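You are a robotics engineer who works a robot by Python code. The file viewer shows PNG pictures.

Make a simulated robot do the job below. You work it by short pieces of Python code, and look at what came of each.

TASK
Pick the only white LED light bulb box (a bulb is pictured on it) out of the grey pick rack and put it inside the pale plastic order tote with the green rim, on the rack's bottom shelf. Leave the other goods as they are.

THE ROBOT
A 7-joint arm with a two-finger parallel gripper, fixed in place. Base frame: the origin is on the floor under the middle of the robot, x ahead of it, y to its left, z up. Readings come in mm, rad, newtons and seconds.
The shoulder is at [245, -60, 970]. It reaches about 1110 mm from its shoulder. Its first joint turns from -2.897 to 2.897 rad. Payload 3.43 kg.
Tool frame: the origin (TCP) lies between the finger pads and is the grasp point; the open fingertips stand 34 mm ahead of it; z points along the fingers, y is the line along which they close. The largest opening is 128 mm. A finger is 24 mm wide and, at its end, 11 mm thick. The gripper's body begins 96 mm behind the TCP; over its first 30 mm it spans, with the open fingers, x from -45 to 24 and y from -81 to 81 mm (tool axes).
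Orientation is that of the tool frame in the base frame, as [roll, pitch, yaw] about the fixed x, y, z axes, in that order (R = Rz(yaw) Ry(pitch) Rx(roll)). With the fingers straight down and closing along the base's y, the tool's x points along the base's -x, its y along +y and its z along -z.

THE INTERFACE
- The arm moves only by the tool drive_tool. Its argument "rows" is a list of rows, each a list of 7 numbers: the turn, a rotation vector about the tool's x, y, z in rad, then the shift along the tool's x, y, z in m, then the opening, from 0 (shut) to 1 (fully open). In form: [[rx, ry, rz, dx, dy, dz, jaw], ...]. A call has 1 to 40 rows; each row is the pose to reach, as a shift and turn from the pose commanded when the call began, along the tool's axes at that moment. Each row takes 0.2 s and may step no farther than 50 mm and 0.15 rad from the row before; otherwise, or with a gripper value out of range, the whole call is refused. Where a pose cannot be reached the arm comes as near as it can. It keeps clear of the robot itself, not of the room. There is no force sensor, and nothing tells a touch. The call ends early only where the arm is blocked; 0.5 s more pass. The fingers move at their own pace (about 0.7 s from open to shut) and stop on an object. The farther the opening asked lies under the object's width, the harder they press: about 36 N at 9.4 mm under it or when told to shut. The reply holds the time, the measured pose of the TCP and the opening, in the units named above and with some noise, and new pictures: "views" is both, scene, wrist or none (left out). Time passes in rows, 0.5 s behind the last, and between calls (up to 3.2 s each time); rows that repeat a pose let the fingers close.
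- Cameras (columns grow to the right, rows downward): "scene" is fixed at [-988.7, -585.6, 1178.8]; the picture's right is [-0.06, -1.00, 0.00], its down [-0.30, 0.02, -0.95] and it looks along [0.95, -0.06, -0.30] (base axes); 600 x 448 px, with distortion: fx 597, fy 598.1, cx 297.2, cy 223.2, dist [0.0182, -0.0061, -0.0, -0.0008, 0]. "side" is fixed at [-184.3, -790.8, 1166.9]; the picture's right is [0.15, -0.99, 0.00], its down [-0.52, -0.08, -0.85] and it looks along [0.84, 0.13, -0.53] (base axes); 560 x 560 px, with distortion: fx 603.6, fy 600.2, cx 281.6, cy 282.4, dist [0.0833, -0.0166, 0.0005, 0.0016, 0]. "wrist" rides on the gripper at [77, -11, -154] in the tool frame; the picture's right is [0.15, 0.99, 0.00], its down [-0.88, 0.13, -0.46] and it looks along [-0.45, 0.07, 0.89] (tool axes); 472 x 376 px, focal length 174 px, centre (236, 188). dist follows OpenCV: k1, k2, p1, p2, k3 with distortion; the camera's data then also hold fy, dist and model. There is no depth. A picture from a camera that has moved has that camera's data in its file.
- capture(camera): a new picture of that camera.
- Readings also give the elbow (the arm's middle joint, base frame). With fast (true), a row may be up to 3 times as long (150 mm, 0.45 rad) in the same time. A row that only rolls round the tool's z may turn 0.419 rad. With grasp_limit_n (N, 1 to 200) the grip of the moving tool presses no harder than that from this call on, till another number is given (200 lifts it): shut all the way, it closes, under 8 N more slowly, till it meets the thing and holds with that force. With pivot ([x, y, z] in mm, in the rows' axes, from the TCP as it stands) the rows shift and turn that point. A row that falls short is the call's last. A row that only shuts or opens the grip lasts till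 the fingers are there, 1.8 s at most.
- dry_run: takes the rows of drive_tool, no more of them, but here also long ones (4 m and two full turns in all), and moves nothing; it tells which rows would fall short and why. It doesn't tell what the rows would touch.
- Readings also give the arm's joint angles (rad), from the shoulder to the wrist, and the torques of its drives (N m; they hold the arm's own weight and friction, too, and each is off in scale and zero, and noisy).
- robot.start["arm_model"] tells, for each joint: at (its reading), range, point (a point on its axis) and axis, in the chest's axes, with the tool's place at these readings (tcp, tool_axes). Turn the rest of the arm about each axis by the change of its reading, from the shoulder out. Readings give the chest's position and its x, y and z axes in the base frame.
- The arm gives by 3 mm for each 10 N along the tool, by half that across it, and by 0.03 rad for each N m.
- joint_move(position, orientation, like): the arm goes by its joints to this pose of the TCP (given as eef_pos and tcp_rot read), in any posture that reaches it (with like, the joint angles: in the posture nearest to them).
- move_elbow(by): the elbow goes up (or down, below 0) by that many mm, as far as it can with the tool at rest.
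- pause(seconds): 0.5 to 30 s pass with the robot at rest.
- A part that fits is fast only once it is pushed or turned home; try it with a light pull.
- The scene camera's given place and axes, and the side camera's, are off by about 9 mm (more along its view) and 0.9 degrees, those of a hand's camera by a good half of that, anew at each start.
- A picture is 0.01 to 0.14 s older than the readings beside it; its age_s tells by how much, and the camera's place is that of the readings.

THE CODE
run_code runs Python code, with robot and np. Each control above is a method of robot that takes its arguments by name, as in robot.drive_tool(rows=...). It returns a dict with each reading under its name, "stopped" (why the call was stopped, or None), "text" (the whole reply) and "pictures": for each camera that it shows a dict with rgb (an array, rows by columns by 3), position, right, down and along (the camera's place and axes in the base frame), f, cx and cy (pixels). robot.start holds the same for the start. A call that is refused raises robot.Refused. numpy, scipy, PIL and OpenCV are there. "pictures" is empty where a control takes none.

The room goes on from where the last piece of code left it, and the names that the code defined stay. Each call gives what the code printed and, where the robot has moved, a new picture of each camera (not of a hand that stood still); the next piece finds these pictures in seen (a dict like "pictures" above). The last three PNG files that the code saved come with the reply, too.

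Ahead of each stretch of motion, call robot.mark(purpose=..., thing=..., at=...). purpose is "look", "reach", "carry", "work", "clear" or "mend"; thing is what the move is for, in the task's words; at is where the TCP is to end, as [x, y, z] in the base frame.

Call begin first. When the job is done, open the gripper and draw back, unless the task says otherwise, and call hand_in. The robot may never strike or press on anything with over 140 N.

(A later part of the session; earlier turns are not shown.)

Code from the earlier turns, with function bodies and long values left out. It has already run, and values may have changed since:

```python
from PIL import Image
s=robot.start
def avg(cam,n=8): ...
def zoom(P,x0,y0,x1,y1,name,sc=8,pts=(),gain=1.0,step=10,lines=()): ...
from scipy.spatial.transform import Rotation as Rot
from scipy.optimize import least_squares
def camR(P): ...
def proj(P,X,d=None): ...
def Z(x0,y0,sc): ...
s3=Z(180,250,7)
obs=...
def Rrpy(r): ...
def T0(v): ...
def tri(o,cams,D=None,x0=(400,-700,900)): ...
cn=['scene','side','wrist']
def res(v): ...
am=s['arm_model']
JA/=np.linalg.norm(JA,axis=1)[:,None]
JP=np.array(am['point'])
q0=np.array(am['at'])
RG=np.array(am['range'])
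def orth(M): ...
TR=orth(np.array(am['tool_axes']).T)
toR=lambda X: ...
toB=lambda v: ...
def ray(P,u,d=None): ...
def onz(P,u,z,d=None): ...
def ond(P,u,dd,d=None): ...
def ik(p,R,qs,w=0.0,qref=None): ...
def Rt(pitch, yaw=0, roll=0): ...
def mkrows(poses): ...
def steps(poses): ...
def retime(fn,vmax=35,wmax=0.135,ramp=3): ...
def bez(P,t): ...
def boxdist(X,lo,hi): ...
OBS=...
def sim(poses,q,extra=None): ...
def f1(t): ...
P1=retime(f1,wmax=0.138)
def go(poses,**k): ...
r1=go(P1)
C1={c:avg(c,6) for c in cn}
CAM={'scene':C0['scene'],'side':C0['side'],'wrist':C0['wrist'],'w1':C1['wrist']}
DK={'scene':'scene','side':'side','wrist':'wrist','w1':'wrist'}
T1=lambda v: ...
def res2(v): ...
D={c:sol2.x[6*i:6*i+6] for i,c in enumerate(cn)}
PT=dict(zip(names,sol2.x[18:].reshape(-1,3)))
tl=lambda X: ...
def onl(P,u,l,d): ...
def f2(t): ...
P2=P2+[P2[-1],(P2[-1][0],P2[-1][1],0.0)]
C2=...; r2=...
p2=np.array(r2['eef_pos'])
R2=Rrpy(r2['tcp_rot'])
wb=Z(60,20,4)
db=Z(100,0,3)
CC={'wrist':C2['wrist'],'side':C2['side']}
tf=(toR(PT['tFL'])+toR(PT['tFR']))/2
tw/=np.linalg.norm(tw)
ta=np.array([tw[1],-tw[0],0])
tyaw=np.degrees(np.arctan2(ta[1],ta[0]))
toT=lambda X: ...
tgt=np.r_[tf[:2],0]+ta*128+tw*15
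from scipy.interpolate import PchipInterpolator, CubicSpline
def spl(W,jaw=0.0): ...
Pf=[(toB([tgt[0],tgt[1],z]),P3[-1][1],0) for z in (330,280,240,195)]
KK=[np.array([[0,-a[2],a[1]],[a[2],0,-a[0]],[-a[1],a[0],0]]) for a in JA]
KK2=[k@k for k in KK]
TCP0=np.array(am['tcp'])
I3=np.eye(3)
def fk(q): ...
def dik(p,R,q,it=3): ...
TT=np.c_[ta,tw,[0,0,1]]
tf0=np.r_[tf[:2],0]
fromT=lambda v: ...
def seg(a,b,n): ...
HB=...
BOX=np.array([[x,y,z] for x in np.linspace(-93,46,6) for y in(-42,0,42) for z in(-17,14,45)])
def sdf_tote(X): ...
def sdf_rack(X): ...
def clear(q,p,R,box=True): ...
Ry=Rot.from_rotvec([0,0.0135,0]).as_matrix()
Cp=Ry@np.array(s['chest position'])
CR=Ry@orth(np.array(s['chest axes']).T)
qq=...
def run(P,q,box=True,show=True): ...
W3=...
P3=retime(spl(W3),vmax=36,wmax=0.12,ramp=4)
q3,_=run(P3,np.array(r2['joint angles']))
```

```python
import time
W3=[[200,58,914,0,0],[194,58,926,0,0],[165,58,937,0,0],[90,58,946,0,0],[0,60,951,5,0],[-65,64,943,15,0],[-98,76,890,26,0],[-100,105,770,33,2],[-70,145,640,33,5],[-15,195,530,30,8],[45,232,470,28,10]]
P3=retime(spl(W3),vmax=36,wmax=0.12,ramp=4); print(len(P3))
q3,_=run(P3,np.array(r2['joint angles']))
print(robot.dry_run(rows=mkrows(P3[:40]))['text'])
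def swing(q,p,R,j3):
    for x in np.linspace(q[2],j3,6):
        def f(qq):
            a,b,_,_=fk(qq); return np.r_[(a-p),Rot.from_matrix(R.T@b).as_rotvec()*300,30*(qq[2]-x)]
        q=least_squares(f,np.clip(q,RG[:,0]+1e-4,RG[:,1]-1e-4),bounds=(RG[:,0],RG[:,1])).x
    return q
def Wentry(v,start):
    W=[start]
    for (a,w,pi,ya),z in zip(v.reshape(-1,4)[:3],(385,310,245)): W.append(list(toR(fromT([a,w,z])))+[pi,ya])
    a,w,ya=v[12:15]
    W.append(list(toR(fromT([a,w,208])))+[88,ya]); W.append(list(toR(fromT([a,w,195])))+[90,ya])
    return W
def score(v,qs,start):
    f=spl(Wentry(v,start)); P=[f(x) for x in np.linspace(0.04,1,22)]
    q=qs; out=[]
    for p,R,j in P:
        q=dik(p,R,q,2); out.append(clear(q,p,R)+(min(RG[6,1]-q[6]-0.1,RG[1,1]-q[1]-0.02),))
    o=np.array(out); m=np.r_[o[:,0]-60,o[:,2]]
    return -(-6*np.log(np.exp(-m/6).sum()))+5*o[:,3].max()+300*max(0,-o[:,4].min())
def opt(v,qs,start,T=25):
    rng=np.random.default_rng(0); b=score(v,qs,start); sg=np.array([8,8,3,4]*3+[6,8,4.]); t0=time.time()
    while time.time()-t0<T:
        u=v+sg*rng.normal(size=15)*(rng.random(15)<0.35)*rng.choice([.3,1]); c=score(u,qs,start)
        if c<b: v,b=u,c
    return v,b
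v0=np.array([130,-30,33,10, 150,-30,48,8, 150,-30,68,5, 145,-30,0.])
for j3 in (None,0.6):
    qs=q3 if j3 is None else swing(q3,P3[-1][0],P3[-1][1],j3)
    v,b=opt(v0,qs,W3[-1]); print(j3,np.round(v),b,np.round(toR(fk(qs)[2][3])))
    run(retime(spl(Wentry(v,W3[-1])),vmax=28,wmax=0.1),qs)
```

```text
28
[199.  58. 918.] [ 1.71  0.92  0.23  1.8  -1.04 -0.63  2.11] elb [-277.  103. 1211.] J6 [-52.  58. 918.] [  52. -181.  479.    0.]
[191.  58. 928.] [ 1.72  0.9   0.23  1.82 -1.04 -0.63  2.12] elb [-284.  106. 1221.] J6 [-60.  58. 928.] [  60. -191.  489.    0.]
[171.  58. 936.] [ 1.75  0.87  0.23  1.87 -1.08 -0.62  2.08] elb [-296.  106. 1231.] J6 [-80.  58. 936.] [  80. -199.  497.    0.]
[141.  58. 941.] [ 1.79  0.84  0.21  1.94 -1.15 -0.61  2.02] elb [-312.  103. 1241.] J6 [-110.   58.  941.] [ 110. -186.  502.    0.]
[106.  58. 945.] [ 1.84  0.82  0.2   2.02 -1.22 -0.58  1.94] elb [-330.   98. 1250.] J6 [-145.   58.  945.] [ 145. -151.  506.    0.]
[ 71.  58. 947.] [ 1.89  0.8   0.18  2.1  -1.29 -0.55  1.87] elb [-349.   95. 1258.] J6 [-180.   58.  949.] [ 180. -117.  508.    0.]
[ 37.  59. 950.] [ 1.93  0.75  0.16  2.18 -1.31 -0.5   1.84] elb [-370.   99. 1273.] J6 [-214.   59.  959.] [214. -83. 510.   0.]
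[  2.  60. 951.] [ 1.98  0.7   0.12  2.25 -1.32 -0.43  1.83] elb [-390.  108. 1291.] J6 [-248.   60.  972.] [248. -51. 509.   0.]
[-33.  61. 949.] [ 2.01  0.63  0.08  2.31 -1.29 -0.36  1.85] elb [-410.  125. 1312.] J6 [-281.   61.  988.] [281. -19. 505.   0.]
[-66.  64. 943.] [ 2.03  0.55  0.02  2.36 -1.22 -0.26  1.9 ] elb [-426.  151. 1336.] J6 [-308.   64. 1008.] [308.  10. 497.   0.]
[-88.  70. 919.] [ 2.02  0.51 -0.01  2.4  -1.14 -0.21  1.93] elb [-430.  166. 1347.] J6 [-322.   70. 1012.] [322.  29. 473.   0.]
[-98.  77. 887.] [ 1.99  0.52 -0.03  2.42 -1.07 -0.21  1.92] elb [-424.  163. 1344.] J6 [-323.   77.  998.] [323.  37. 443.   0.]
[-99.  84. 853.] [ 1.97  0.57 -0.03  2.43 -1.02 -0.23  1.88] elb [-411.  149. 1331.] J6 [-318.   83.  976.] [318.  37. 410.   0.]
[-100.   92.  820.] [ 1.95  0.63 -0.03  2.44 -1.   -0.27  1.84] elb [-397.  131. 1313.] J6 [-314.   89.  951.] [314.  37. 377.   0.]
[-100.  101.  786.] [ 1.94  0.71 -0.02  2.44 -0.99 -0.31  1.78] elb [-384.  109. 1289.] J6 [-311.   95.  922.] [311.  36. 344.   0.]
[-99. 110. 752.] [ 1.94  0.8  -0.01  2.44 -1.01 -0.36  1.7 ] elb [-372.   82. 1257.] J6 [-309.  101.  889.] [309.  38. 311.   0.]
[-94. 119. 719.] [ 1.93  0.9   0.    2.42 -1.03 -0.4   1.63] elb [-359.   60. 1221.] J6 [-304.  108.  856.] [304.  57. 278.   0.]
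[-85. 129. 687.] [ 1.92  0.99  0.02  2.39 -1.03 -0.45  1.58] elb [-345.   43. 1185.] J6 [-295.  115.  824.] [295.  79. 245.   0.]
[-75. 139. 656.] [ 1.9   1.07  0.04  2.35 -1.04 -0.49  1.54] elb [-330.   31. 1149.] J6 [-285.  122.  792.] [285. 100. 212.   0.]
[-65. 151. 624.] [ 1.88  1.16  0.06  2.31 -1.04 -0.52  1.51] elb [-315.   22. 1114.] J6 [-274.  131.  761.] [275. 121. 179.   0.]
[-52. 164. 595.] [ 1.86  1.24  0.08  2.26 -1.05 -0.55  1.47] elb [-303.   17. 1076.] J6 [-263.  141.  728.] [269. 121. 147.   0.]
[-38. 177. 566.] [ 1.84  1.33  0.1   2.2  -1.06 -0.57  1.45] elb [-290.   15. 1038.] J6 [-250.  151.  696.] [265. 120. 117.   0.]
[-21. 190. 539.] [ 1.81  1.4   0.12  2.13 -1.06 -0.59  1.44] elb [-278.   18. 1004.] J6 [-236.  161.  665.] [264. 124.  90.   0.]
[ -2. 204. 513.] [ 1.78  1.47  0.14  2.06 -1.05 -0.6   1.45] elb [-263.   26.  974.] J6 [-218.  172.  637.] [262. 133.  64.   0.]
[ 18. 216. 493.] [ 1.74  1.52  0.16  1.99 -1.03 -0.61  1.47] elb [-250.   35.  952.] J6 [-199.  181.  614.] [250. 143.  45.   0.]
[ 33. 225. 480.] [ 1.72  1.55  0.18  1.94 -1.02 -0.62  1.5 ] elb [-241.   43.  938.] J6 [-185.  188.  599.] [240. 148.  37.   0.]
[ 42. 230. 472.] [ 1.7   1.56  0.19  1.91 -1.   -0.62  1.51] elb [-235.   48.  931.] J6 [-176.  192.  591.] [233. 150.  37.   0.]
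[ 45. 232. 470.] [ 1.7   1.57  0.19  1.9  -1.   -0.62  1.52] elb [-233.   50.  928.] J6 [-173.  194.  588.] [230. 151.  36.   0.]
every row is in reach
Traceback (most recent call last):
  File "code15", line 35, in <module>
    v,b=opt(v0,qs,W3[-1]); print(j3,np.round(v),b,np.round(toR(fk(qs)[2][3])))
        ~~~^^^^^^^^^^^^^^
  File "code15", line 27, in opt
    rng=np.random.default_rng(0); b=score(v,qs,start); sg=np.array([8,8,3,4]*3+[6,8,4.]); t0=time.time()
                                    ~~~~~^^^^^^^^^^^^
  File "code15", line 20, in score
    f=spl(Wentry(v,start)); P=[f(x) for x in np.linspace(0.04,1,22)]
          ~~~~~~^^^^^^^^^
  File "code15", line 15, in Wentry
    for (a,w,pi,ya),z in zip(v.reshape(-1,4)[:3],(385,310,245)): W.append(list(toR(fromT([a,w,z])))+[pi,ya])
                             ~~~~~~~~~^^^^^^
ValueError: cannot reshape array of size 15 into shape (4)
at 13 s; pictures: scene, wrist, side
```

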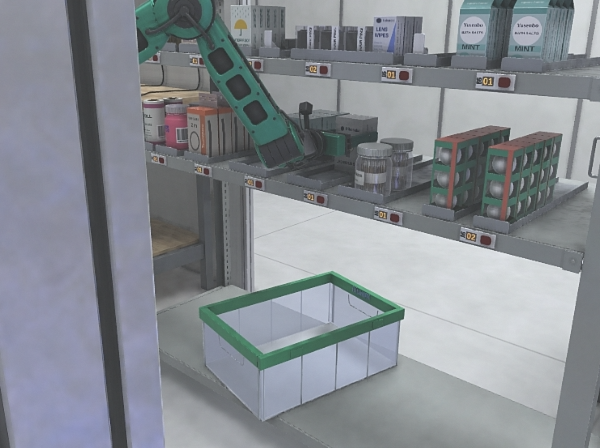

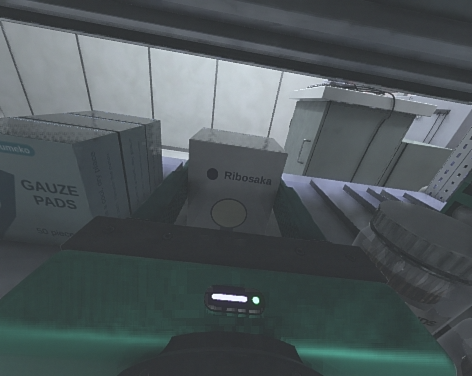

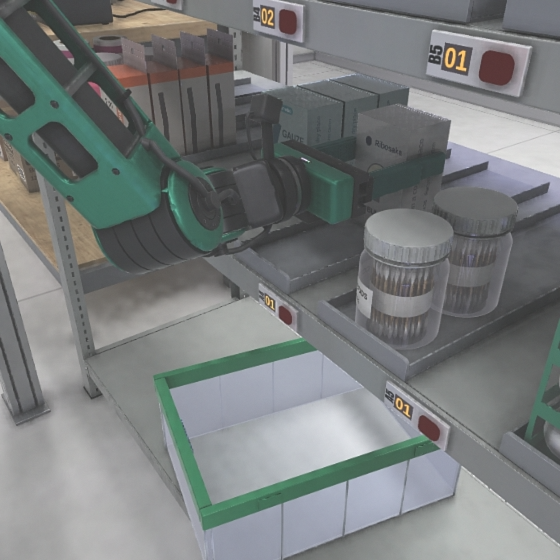

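```python
def Wentry(v,start):
    W=[start]
    for (a,w,pi,ya),z in zip(v[:12].reshape(-1,4),(385,310,245)): W.append(list(toR(fromT([a,w,z])))+[pi,ya])
    a,w,ya=v[12:15]
    W.append(list(toR(fromT([a,w,208])))+[88,ya]); W.append(list(toR(fromT([a,w,195])))+[90,ya])
    return W
VV={}
for j3 in (None,0.6):
    qs=q3 if j3 is None else swing(q3,P3[-1][0],P3[-1][1],j3)
    v,b=opt(v0,qs,W3[-1],T=22); VV[j3]=v; print(j3,np.round(v),b,np.round(toR(fk(qs)[2][3])))
    run(retime(spl(Wentry(v,W3[-1])),vmax=28,wmax=0.1),qs)
```

```text
None [186. -30.  37.  -7. 168. -26.  53.   7. 175. -39.  65. -10. 148. -52. -14.] -21.58541031492886 [-233.   50.  928.]
[ 49. 233. 469.] [ 1.69  1.57  0.2   1.89 -0.99 -0.64  1.53] elb [-231.   52.  927.] J6 [-169.  198.  587.] [227. 150.  36.   0.]
[ 63. 234. 466.] [ 1.67  1.58  0.23  1.88 -0.95 -0.7   1.57] elb [-224.   58.  923.] J6 [-157.  209.  584.] [217. 148.  40.   0.]
[ 85. 237. 460.] [ 1.64  1.59  0.28  1.85 -0.87 -0.78  1.66] elb [-212.   69.  918.] J6 [-136.  227.  579.] [199. 147.  45.   0.]
[110. 241. 449.] [ 1.6   1.6   0.34  1.8  -0.74 -0.85  1.79] elb [-199.   82.  913.] J6 [-109.  245.  572.] [177. 152.  55.   0.]
[134. 244. 436.] [ 1.58  1.62  0.41  1.74 -0.56 -0.88  1.92] elb [-190.   93.  906.] J6 [-81. 260. 564.] [157. 163.  66.   0.]
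[154. 249. 418.] [ 1.56  1.65  0.49  1.67 -0.39 -0.87  2.04] elb [-185.  102.  894.] J6 [-55. 271. 553.] [141. 177.  70.   0.]
[166. 253. 393.] [ 1.55  1.69  0.54  1.6  -0.24 -0.82  2.11] elb [-181.  110.  878.] J6 [-35. 277. 541.] [133. 196.  64.   0.]
[165. 257. 369.] [ 1.54  1.71  0.55  1.55 -0.17 -0.73  2.14] elb [-179.  114.  870.] J6 [-27. 272. 530.] [130. 209.  63.   0.]
[160. 259. 351.] [ 1.53  1.7   0.53  1.52 -0.14 -0.62  2.13] elb [-177.  117.  871.] J6 [-22. 260. 525.] [127. 217.  61.   0.]
[155. 261. 335.] [ 1.51  1.7   0.51  1.48 -0.12 -0.51  2.12] elb [-172.  122.  871.] J6 [-14. 250. 520.] [121. 225.  57.   0.]
[151. 262. 313.] [ 1.48  1.71  0.51  1.41 -0.06 -0.4   2.13] elb [-165.  133.  866.] J6 [ -2. 243. 511.] [114. 237.  51.   0.]
[152. 259. 289.] [ 1.45  1.75  0.53  1.34  0.05 -0.36  2.22] elb [-159.  148.  851.] J6 [ 13. 250. 498.] [110. 254.  47.   0.]
[153. 255. 273.] [ 1.43  1.78  0.57  1.28  0.15 -0.35  2.31] elb [-156.  158.  838.] J6 [ 22. 258. 488.] [109. 266.  45.   0.]
[154. 251. 259.] [ 1.41  1.81  0.61  1.22  0.24 -0.33  2.39] elb [-154.  170.  824.] J6 [ 34. 264. 479.] [109. 277.  45.   0.]
[154. 247. 243.] [ 1.37  1.84  0.64  1.12  0.33 -0.24  2.44] elb [-149.  186.  810.] J6 [ 52. 265. 471.] [107. 289.  47.   0.]
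[148. 245. 234.] [ 1.34  1.86  0.66  1.04  0.42 -0.12  2.47] elb [-145.  199.  804.] J6 [ 68. 262. 471.] [102. 294.  45.   0.]
[140. 244. 227.] [1.31 1.87 0.67 0.95 0.49 0.01 2.48] elb [-140.  213.  798.] J6 [ 83. 256. 471.] [ 98. 300.  43.   0.]
[132. 243. 220.] [1.27 1.9  0.67 0.84 0.55 0.15 2.47] elb [-136.  232.  787.] J6 [ 99. 251. 468.] [ 98. 308.  39.   0.]
[126. 242. 211.] [1.21 1.94 0.66 0.69 0.6  0.31 2.45] elb [-134.  257.  769.] J6 [113. 245. 462.] [105. 319.  34.   0.]
[125. 242. 200.] [1.13 2.01 0.62 0.5  0.61 0.46 2.44] elb [-138.  290.  742.] J6 [123. 243. 451.] [123. 333.  34.   0.]
[125. 242. 195.] [1.1  2.04 0.6  0.43 0.6  0.51 2.44] elb [-142.  303.  730.] J6 [125. 242. 446.] [133. 338.  35.   0.]
0.6 [229.   5.  27.  16. 179. -14.  55. -12. 202. -10.  66.  -4. 144.  -9.  59.] -35.34845531555503 [-373.  -15.  858.]
[ 49. 233. 470.] [ 2.06  1.74  0.61  1.92 -0.57 -0.48  1.29] elb [-369.  -13.  858.] J6 [-169.  194.  587.] [258. 150.  36.   0.]
[ 63. 236. 468.] [ 2.04  1.75  0.62  1.89 -0.55 -0.47  1.31] elb [-359.   -9.  857.] J6 [-155.  195.  585.] [251. 146.  40.   0.]
[ 85. 242. 465.] [ 2.    1.75  0.64  1.84 -0.53 -0.45  1.35] elb [-342.   -2.  855.] J6 [-133.  197.  581.] [242. 143.  48.   0.]
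[111. 249. 460.] [ 1.95  1.76  0.67  1.77 -0.5  -0.42  1.39] elb [-323.    9.  850.] J6 [-106.  199.  575.] [233. 145.  58.   0.]
[137. 255. 454.] [ 1.9   1.78  0.7   1.7  -0.47 -0.39  1.42] elb [-304.   21.  843.] J6 [-80. 202. 568.] [221. 152.  70.   0.]
[163. 262. 445.] [ 1.86  1.8   0.72  1.62 -0.45 -0.36  1.45] elb [-286.   34.  834.] J6 [-54. 206. 558.] [206. 161.  78.   0.]
[186. 269. 432.] [ 1.81  1.83  0.74  1.53 -0.43 -0.33  1.48] elb [-270.   50.  822.] J6 [-30. 211. 545.] [196. 174.  87.   0.]
[206. 275. 415.] [ 1.76  1.87  0.75  1.43 -0.42 -0.29  1.5 ] elb [-256.   67.  805.] J6 [-10. 215. 527.] [193. 192.  97.   0.]
[217. 278. 390.] [ 1.72  1.92  0.76  1.33 -0.43 -0.25  1.51] elb [-249.   84.  784.] J6 [  1. 218. 502.] [199. 217.  84.   0.]
[211. 278. 372.] [ 1.71  1.93  0.77  1.34 -0.38 -0.33  1.53] elb [-248.   88.  778.] J6 [ -3. 231. 495.] [202. 229.  80.   0.]
[203. 277. 363.] [ 1.71  1.93  0.79  1.39 -0.29 -0.43  1.58] elb [-247.   88.  781.] J6 [ -5. 248. 500.] [198. 231.  75.   0.]
[195. 276. 355.] [ 1.71  1.93  0.83  1.42 -0.19 -0.52  1.64] elb [-245.   89.  782.] J6 [ -6. 263. 505.] [192. 232.  73.   0.]
[187. 275. 347.] [ 1.71  1.93  0.87  1.44 -0.07 -0.59  1.72] elb [-243.   91.  781.] J6 [ -3. 276. 510.] [184. 229.  72.   0.]
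[179. 274. 339.] [ 1.7   1.94  0.93  1.45  0.07 -0.65  1.81] elb [-241.   95.  778.] J6 [  1. 288. 515.] [177. 227.  73.   0.]
[172. 273. 329.] [ 1.69  1.97  1.    1.44  0.23 -0.68  1.9 ] elb [-239.  101.  771.] J6 [  9. 297. 518.] [170. 227.  70.   0.]
[166. 272. 317.] [ 1.67  1.99  1.07  1.4   0.38 -0.68  1.98] elb [-235.  110.  763.] J6 [ 19. 302. 519.] [162. 230.  67.   0.]
[168. 271. 293.] [ 1.62  2.01  1.11  1.29  0.48 -0.59  2.  ] elb [-223.  128.  755.] J6 [ 39. 297. 507.] [157. 247.  67.   0.]
[180. 270. 268.] [ 1.56  2.03  1.12  1.14  0.5  -0.47  1.96] elb [-208.  152.  748.] J6 [ 61. 288. 489.] [154. 268.  68.   0.]
[188. 270. 247.] [ 1.48  2.04  1.12  0.99  0.52 -0.32  1.9 ] elb [-191.  177.  744.] J6 [ 82. 278. 475.] [149. 285.  73.   0.]
[185. 270. 239.] [ 1.45  2.03  1.11  0.92  0.55 -0.22  1.84] elb [-183.  187.  746.] J6 [ 91. 270. 472.] [142. 290.  68.   0.]
[181. 272. 236.] [ 1.43  2.02  1.08  0.89  0.56 -0.14  1.77] elb [-177.  192.  750.] J6 [ 94. 263. 472.] [137. 292.  65.   0.]
[176. 273. 234.] [ 1.41  2.01  1.05  0.86  0.57 -0.07  1.71] elb [-172.  197.  754.] J6 [ 98. 258. 472.] [132. 294.  63.   0.]
[172. 274. 232.] [ 1.39  2.    1.02  0.83  0.58 -0.    1.64] elb [-167.  203.  757.] J6 [102. 253. 472.] [127. 295.  62.   0.]
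[167. 275. 230.] [1.37 1.99 0.99 0.8  0.59 0.06 1.58] elb [-161.  210.  760.] J6 [105. 251. 472.] [122. 297.  59.   0.]
[162. 277. 228.] [1.34 1.98 0.95 0.78 0.6  0.12 1.52] elb [-156.  217.  762.] J6 [109. 249. 472.] [117. 299.  56.   0.]
[157. 278. 226.] [1.31 1.97 0.92 0.75 0.61 0.18 1.45] elb [-151.  226.  764.] J6 [113. 250. 471.] [113. 301.  54.   0.]
[152. 279. 224.] [1.28 1.97 0.88 0.72 0.61 0.23 1.39] elb [-146.  235.  765.] J6 [116. 251. 471.] [110. 303.  52.   0.]
[147. 281. 222.] [1.26 1.96 0.84 0.7  0.62 0.27 1.33] elb [-141.  245.  765.] J6 [119. 254. 470.] [107. 305.  51.   0.]
[142. 282. 219.] [1.22 1.96 0.79 0.68 0.62 0.31 1.27] elb [-137.  256.  765.] J6 [121. 259. 468.] [105. 308.  50.   0.]
[137. 283. 216.] [1.19 1.96 0.75 0.66 0.62 0.34 1.22] elb [-133.  268.  764.] J6 [124. 265. 466.] [104. 313.  50.   0.]
[133. 284. 211.] [1.15 1.97 0.71 0.62 0.63 0.38 1.18] elb [-130.  283.  760.] J6 [126. 274. 462.] [106. 320.  50.   0.]
[132. 285. 200.] [1.08 2.01 0.67 0.49 0.64 0.44 1.18] elb [-133.  313.  740.] J6 [131. 282. 451.] [120. 333.  51.   0.]
[132. 285. 195.] [1.05 2.04 0.65 0.43 0.64 0.48 1.19] elb [-136.  325.  730.] J6 [132. 285. 446.] [129. 338.  52.   0.]
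at 13 s; pictures: none, as the robot has not moved
```

```python
W3=[[200,58,914,0,0],[195,58,926,0,0],[165,58,937,0,0],[90,58,948,0,0],[0,60,954,5,0],[-65,64,948,15,0],[-98,76,892,26,0],[-100,105,770,33,1],[-70,145,640,33,2],[-10,200,535,31,2],[60,240,475,30,0]]
P3=retime(spl(W3),vmax=36,wmax=0.12,ramp=4); print(len(P3),steps(P3).max(0))
q3,o=run(P3,np.array(r2['joint angles']),show=False); print(q3,o[10:].min(0))
dr=robot.dry_run(rows=mkrows(P3))['text']; print(dr)
if 'every row is in reach' in dr:
    robot.mark(purpose='carry',thing='white LED light bulb box',at=[float(x) for x in P3[-1][0]])
    r3=go(P3)
    C3={c:avg(c,6) for c in cn}
    zoom(C3['wrist'],0,0,472,300,'a.png',sc=4,gain=1.1,step=20)
    zoom(C3['side'],0,0,560,560,'b.png',sc=3,gain=1.1,step=20)
    zoom(C3['scene'],130,80,450,440,'c.png',sc=4,gain=1.2)
```

```text
28 [35.337  0.112]
[ 1.634  1.553  0.255  1.951 -0.91  -0.872  1.642] [206.375  30.699  46.67    0.   ]
every row is in reach
time_s: 19.3
eef_pos: [549.5, -589.6, 473.0]
tcp_rot: [3.139, -1.044, -0.786]
finger_gap: 0.0
joint angles: [1.676, 1.566, 0.3, 1.95, -0.862, -0.853, 1.625]
joint torques: [0.67, -36.98, 5.28, 2.12, -3.01, -0.08, -0.07]
elbow: [206.1, -514.4, 934.1]
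joints allow a turn about the tool's z of: [1.222, -6.283]
chest position: [258.6, -0.2, 966.9]
chest axes: [[0.9999, 0.0, -0.0136], [0.0, 1.0, 0.0001], [0.0136, -0.0001, 0.9999]]
stopped None rack [ 61.228 237.187 473.   ] err [-1.126 -2.856 -2.   ] [-0.002 -0.003 -0.001] elbow [-234.455   47.055  934.1  ]
at 19 s; pictures: scene, wrist, side, a.png, b.png, c.png
```

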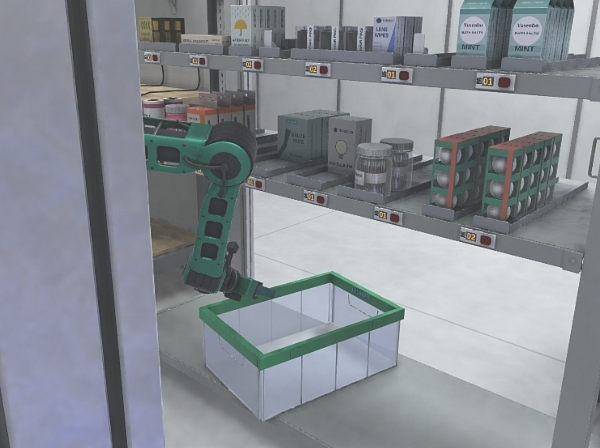

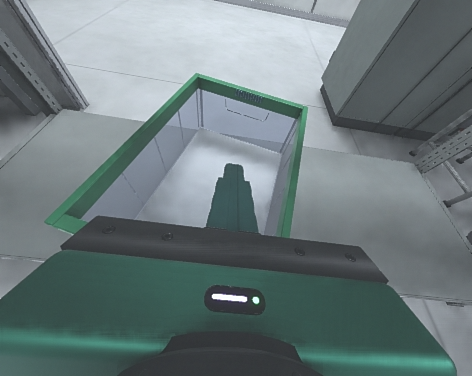

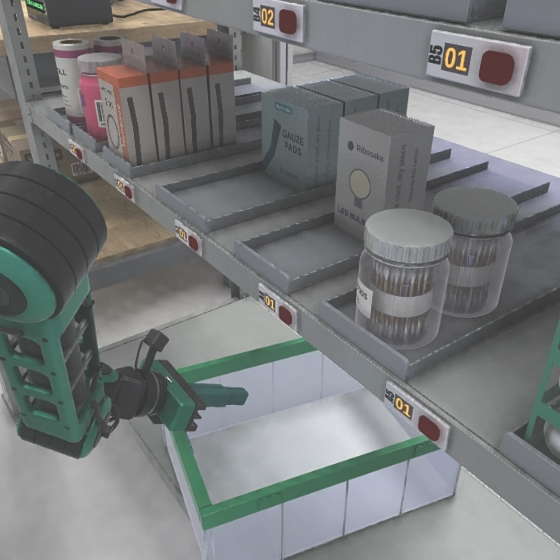

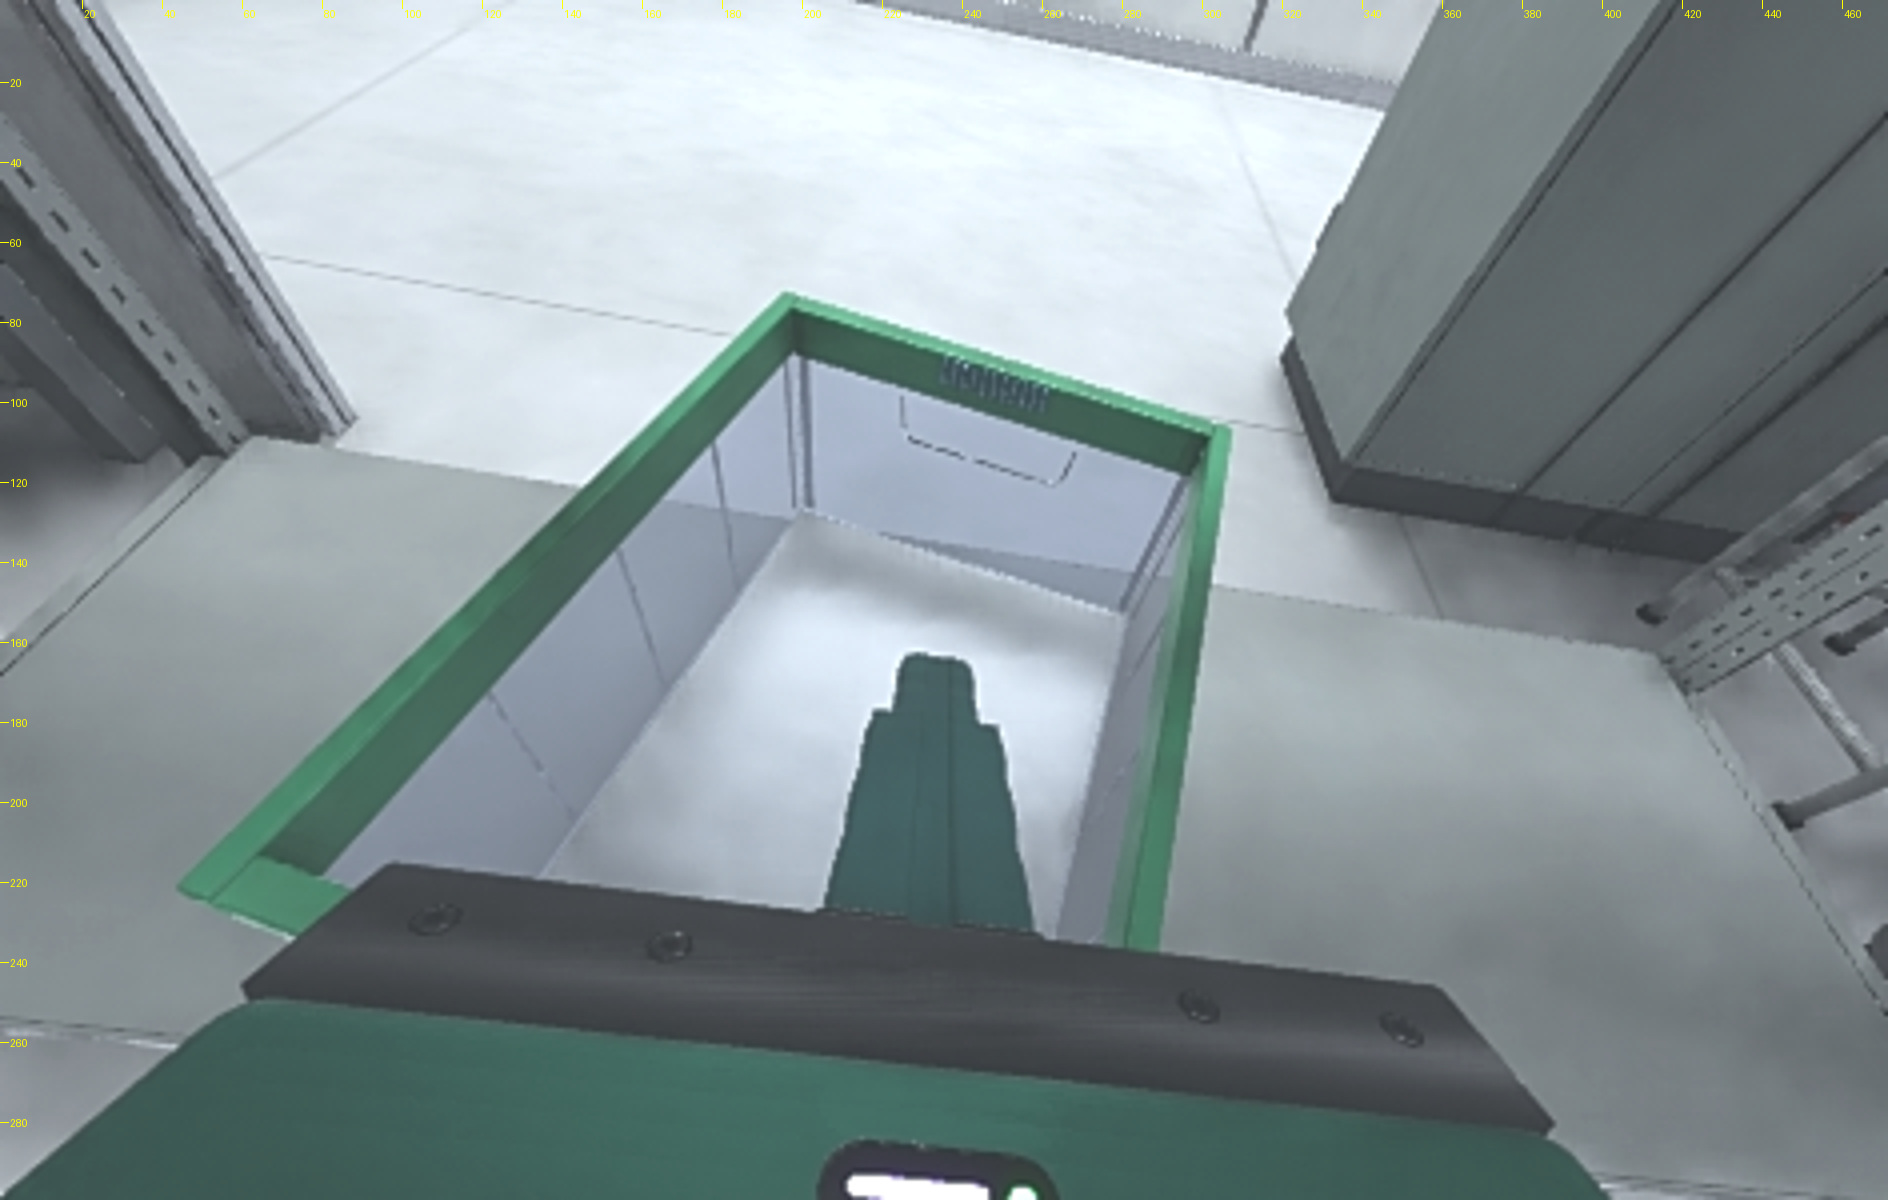

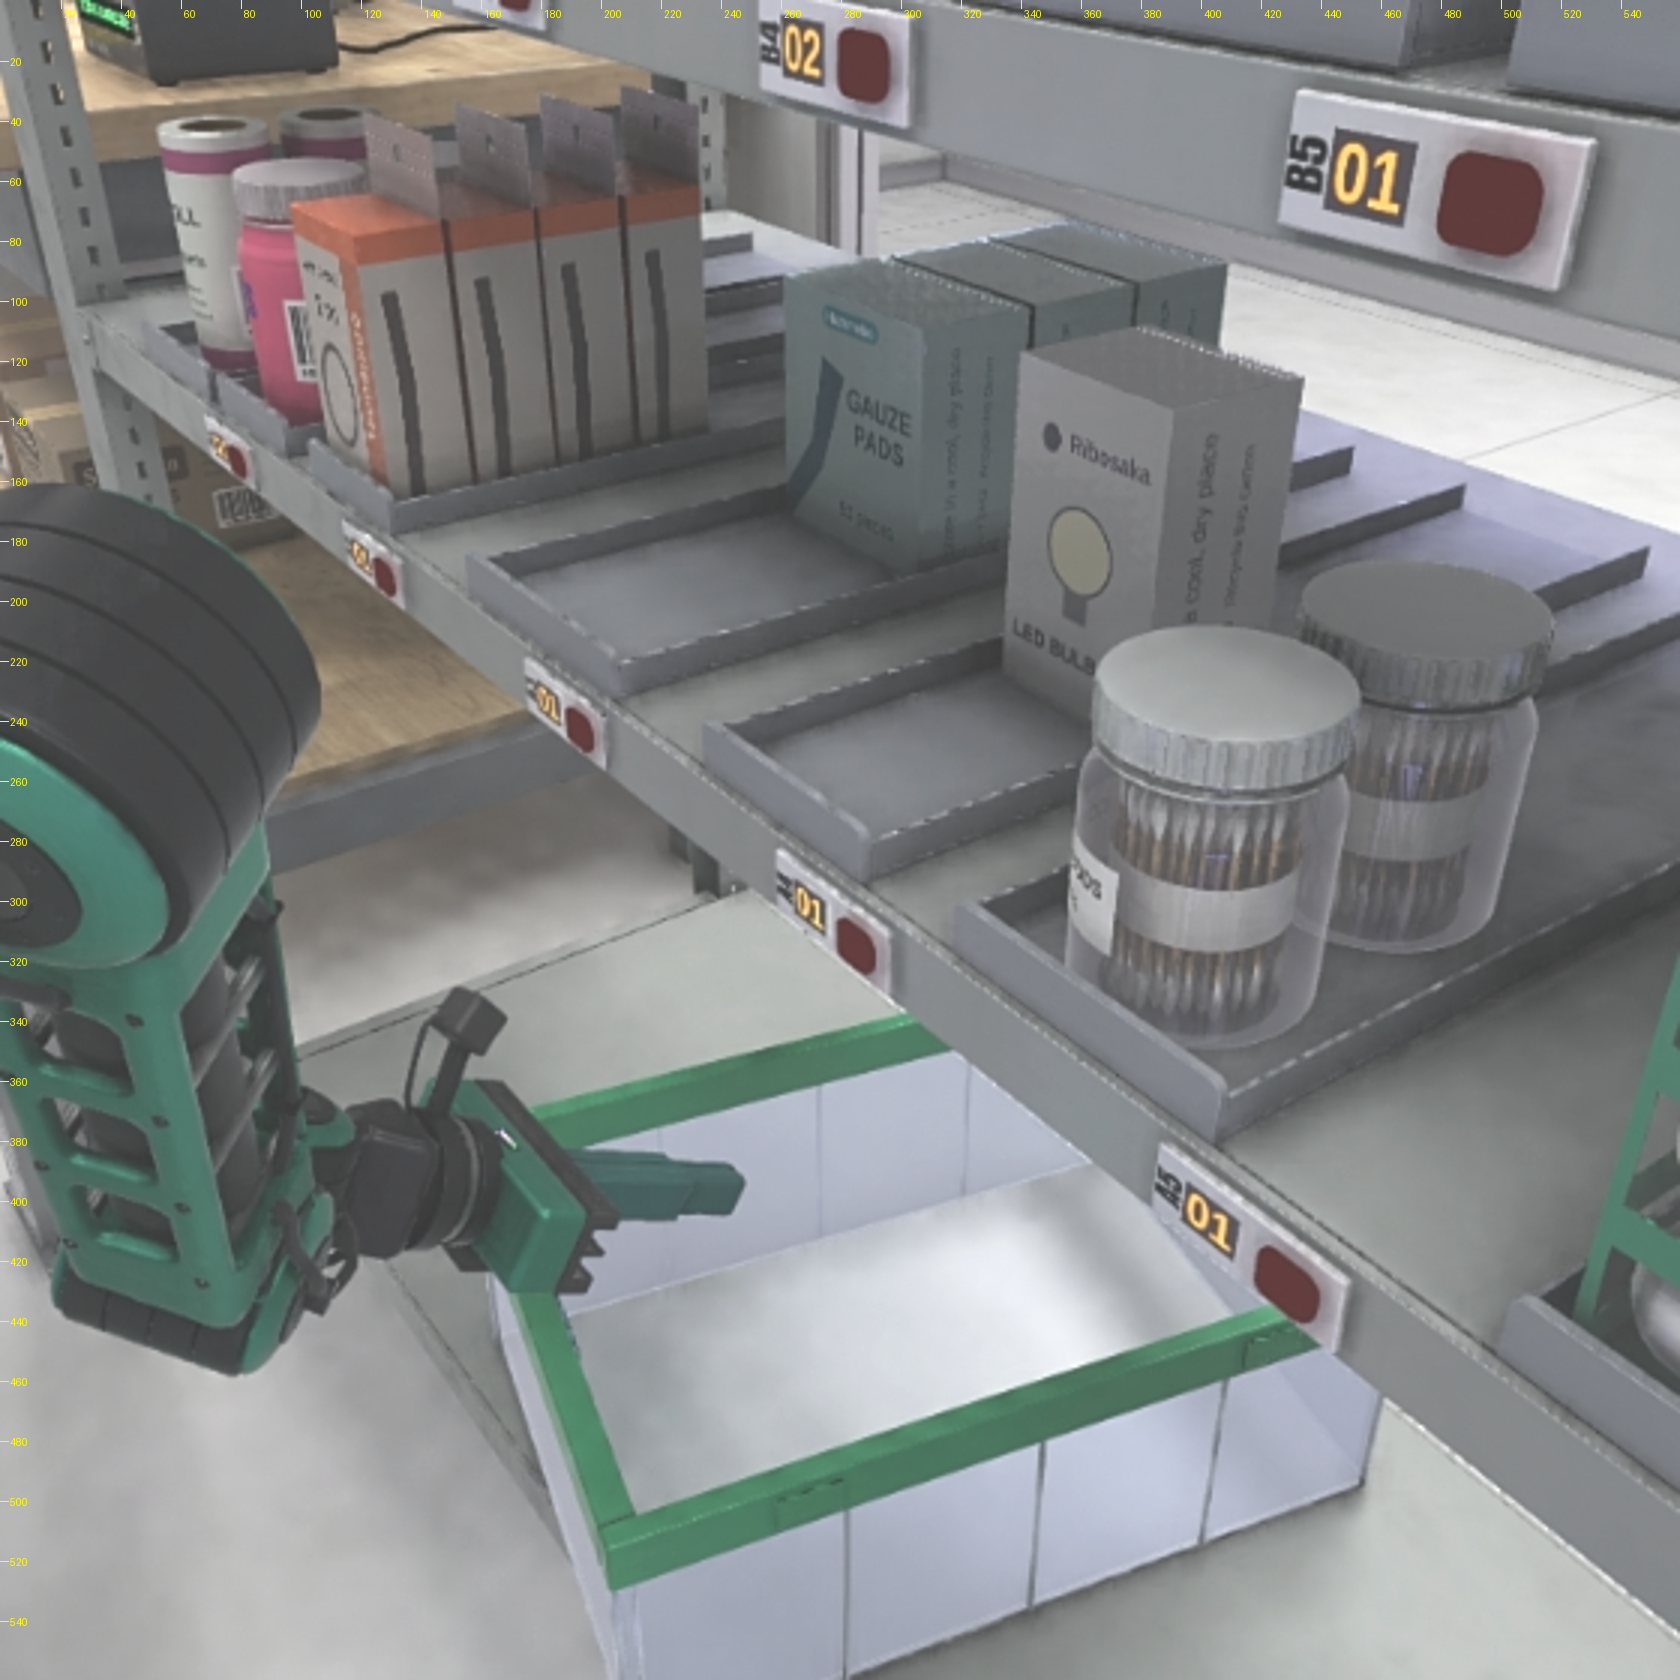

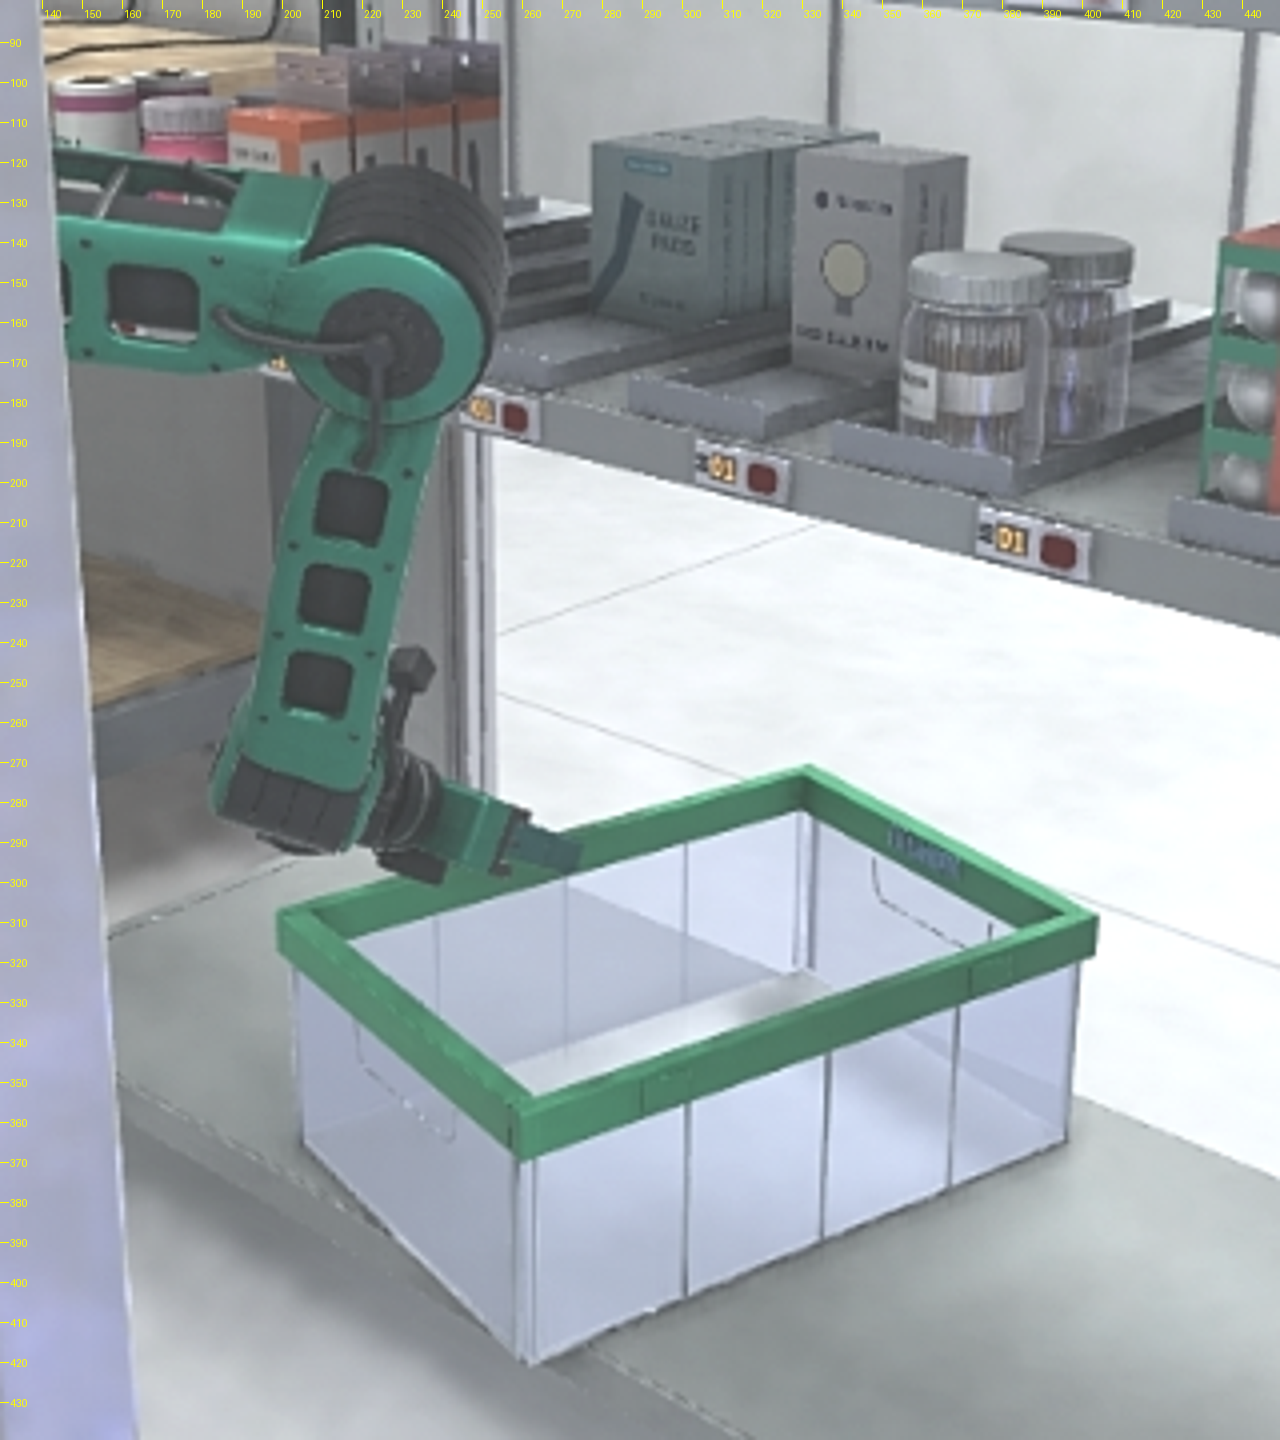

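```python
zoom(C3['scene'],300,90,420,210,'a.png',sc=10,gain=1.4)
zoom(C3['side'],300,80,480,270,'b.png',sc=8,gain=1.4)
dif=np.abs(C3['side']['rgb'].astype(int)-C1['side']['rgb'].astype(int)).max(2)
Image.fromarray(np.clip(dif*5,0,255).astype(np.uint8)).resize((1120,1120)).save('c.png')
print(r2['joint torques'])
wc=Z(0,0,4); dc=Z(0,0,3)
CAM['w3']=C3['wrist']; DK['w3']='wrist'
obs['tFL']['w3']=wc(177,887); obs['tFLi']['w3']=wc(258,856)
obs['tBL']=dict(scene=s3(1065,146),w3=wc(786,291)); obs['tBR']=dict(scene=s3(1574,412),w3=wc(1231,427))
obs['tBLi']=dict(scene=s3(1058,165),w3=wc(795,310)); obs['tBRi']=dict(scene=s3(1515,408),w3=wc(1209,436))
obs['fBL']=dict(scene=s3(1055,505),w3=wc(801,514))
for n in ['tFL','tFLi']: print(n,proj(CAM['w3'],PT[n],D['wrist'])[0]-obs[n]['w3'])
for n in ['tBL','tBR','tBLi','tBRi','fBL']:
    X,e=tri(obs[n],CAM,{c:D[DK[c]] for c in CAM}); PT[n]=X; print(n,toT(X),e)
```

```text
[-0.05, -40.77, 3.58, -4.52, -3.86, -0.75, -0.15]
tFL [-0.362  0.242]
tFLi [0.13  0.339]
tBL [521.747 179.548 346.439] [ 0.058 -0.271 -0.014  0.202]
tBR [ 529.75  -178.534  342.043] [ 0.151 -0.436 -0.065  0.392]
tBLi [505.391 164.672 343.914] [-0.008  0.033  0.002 -0.025]
tBRi [ 508.057 -163.215  342.952] [ 0.077 -0.211 -0.033  0.187]
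fBL [514.64  172.496 145.387] [-0.226  0.295  0.15  -0.372]
at 19 s; pictures: a.png, b.png, c.png
```

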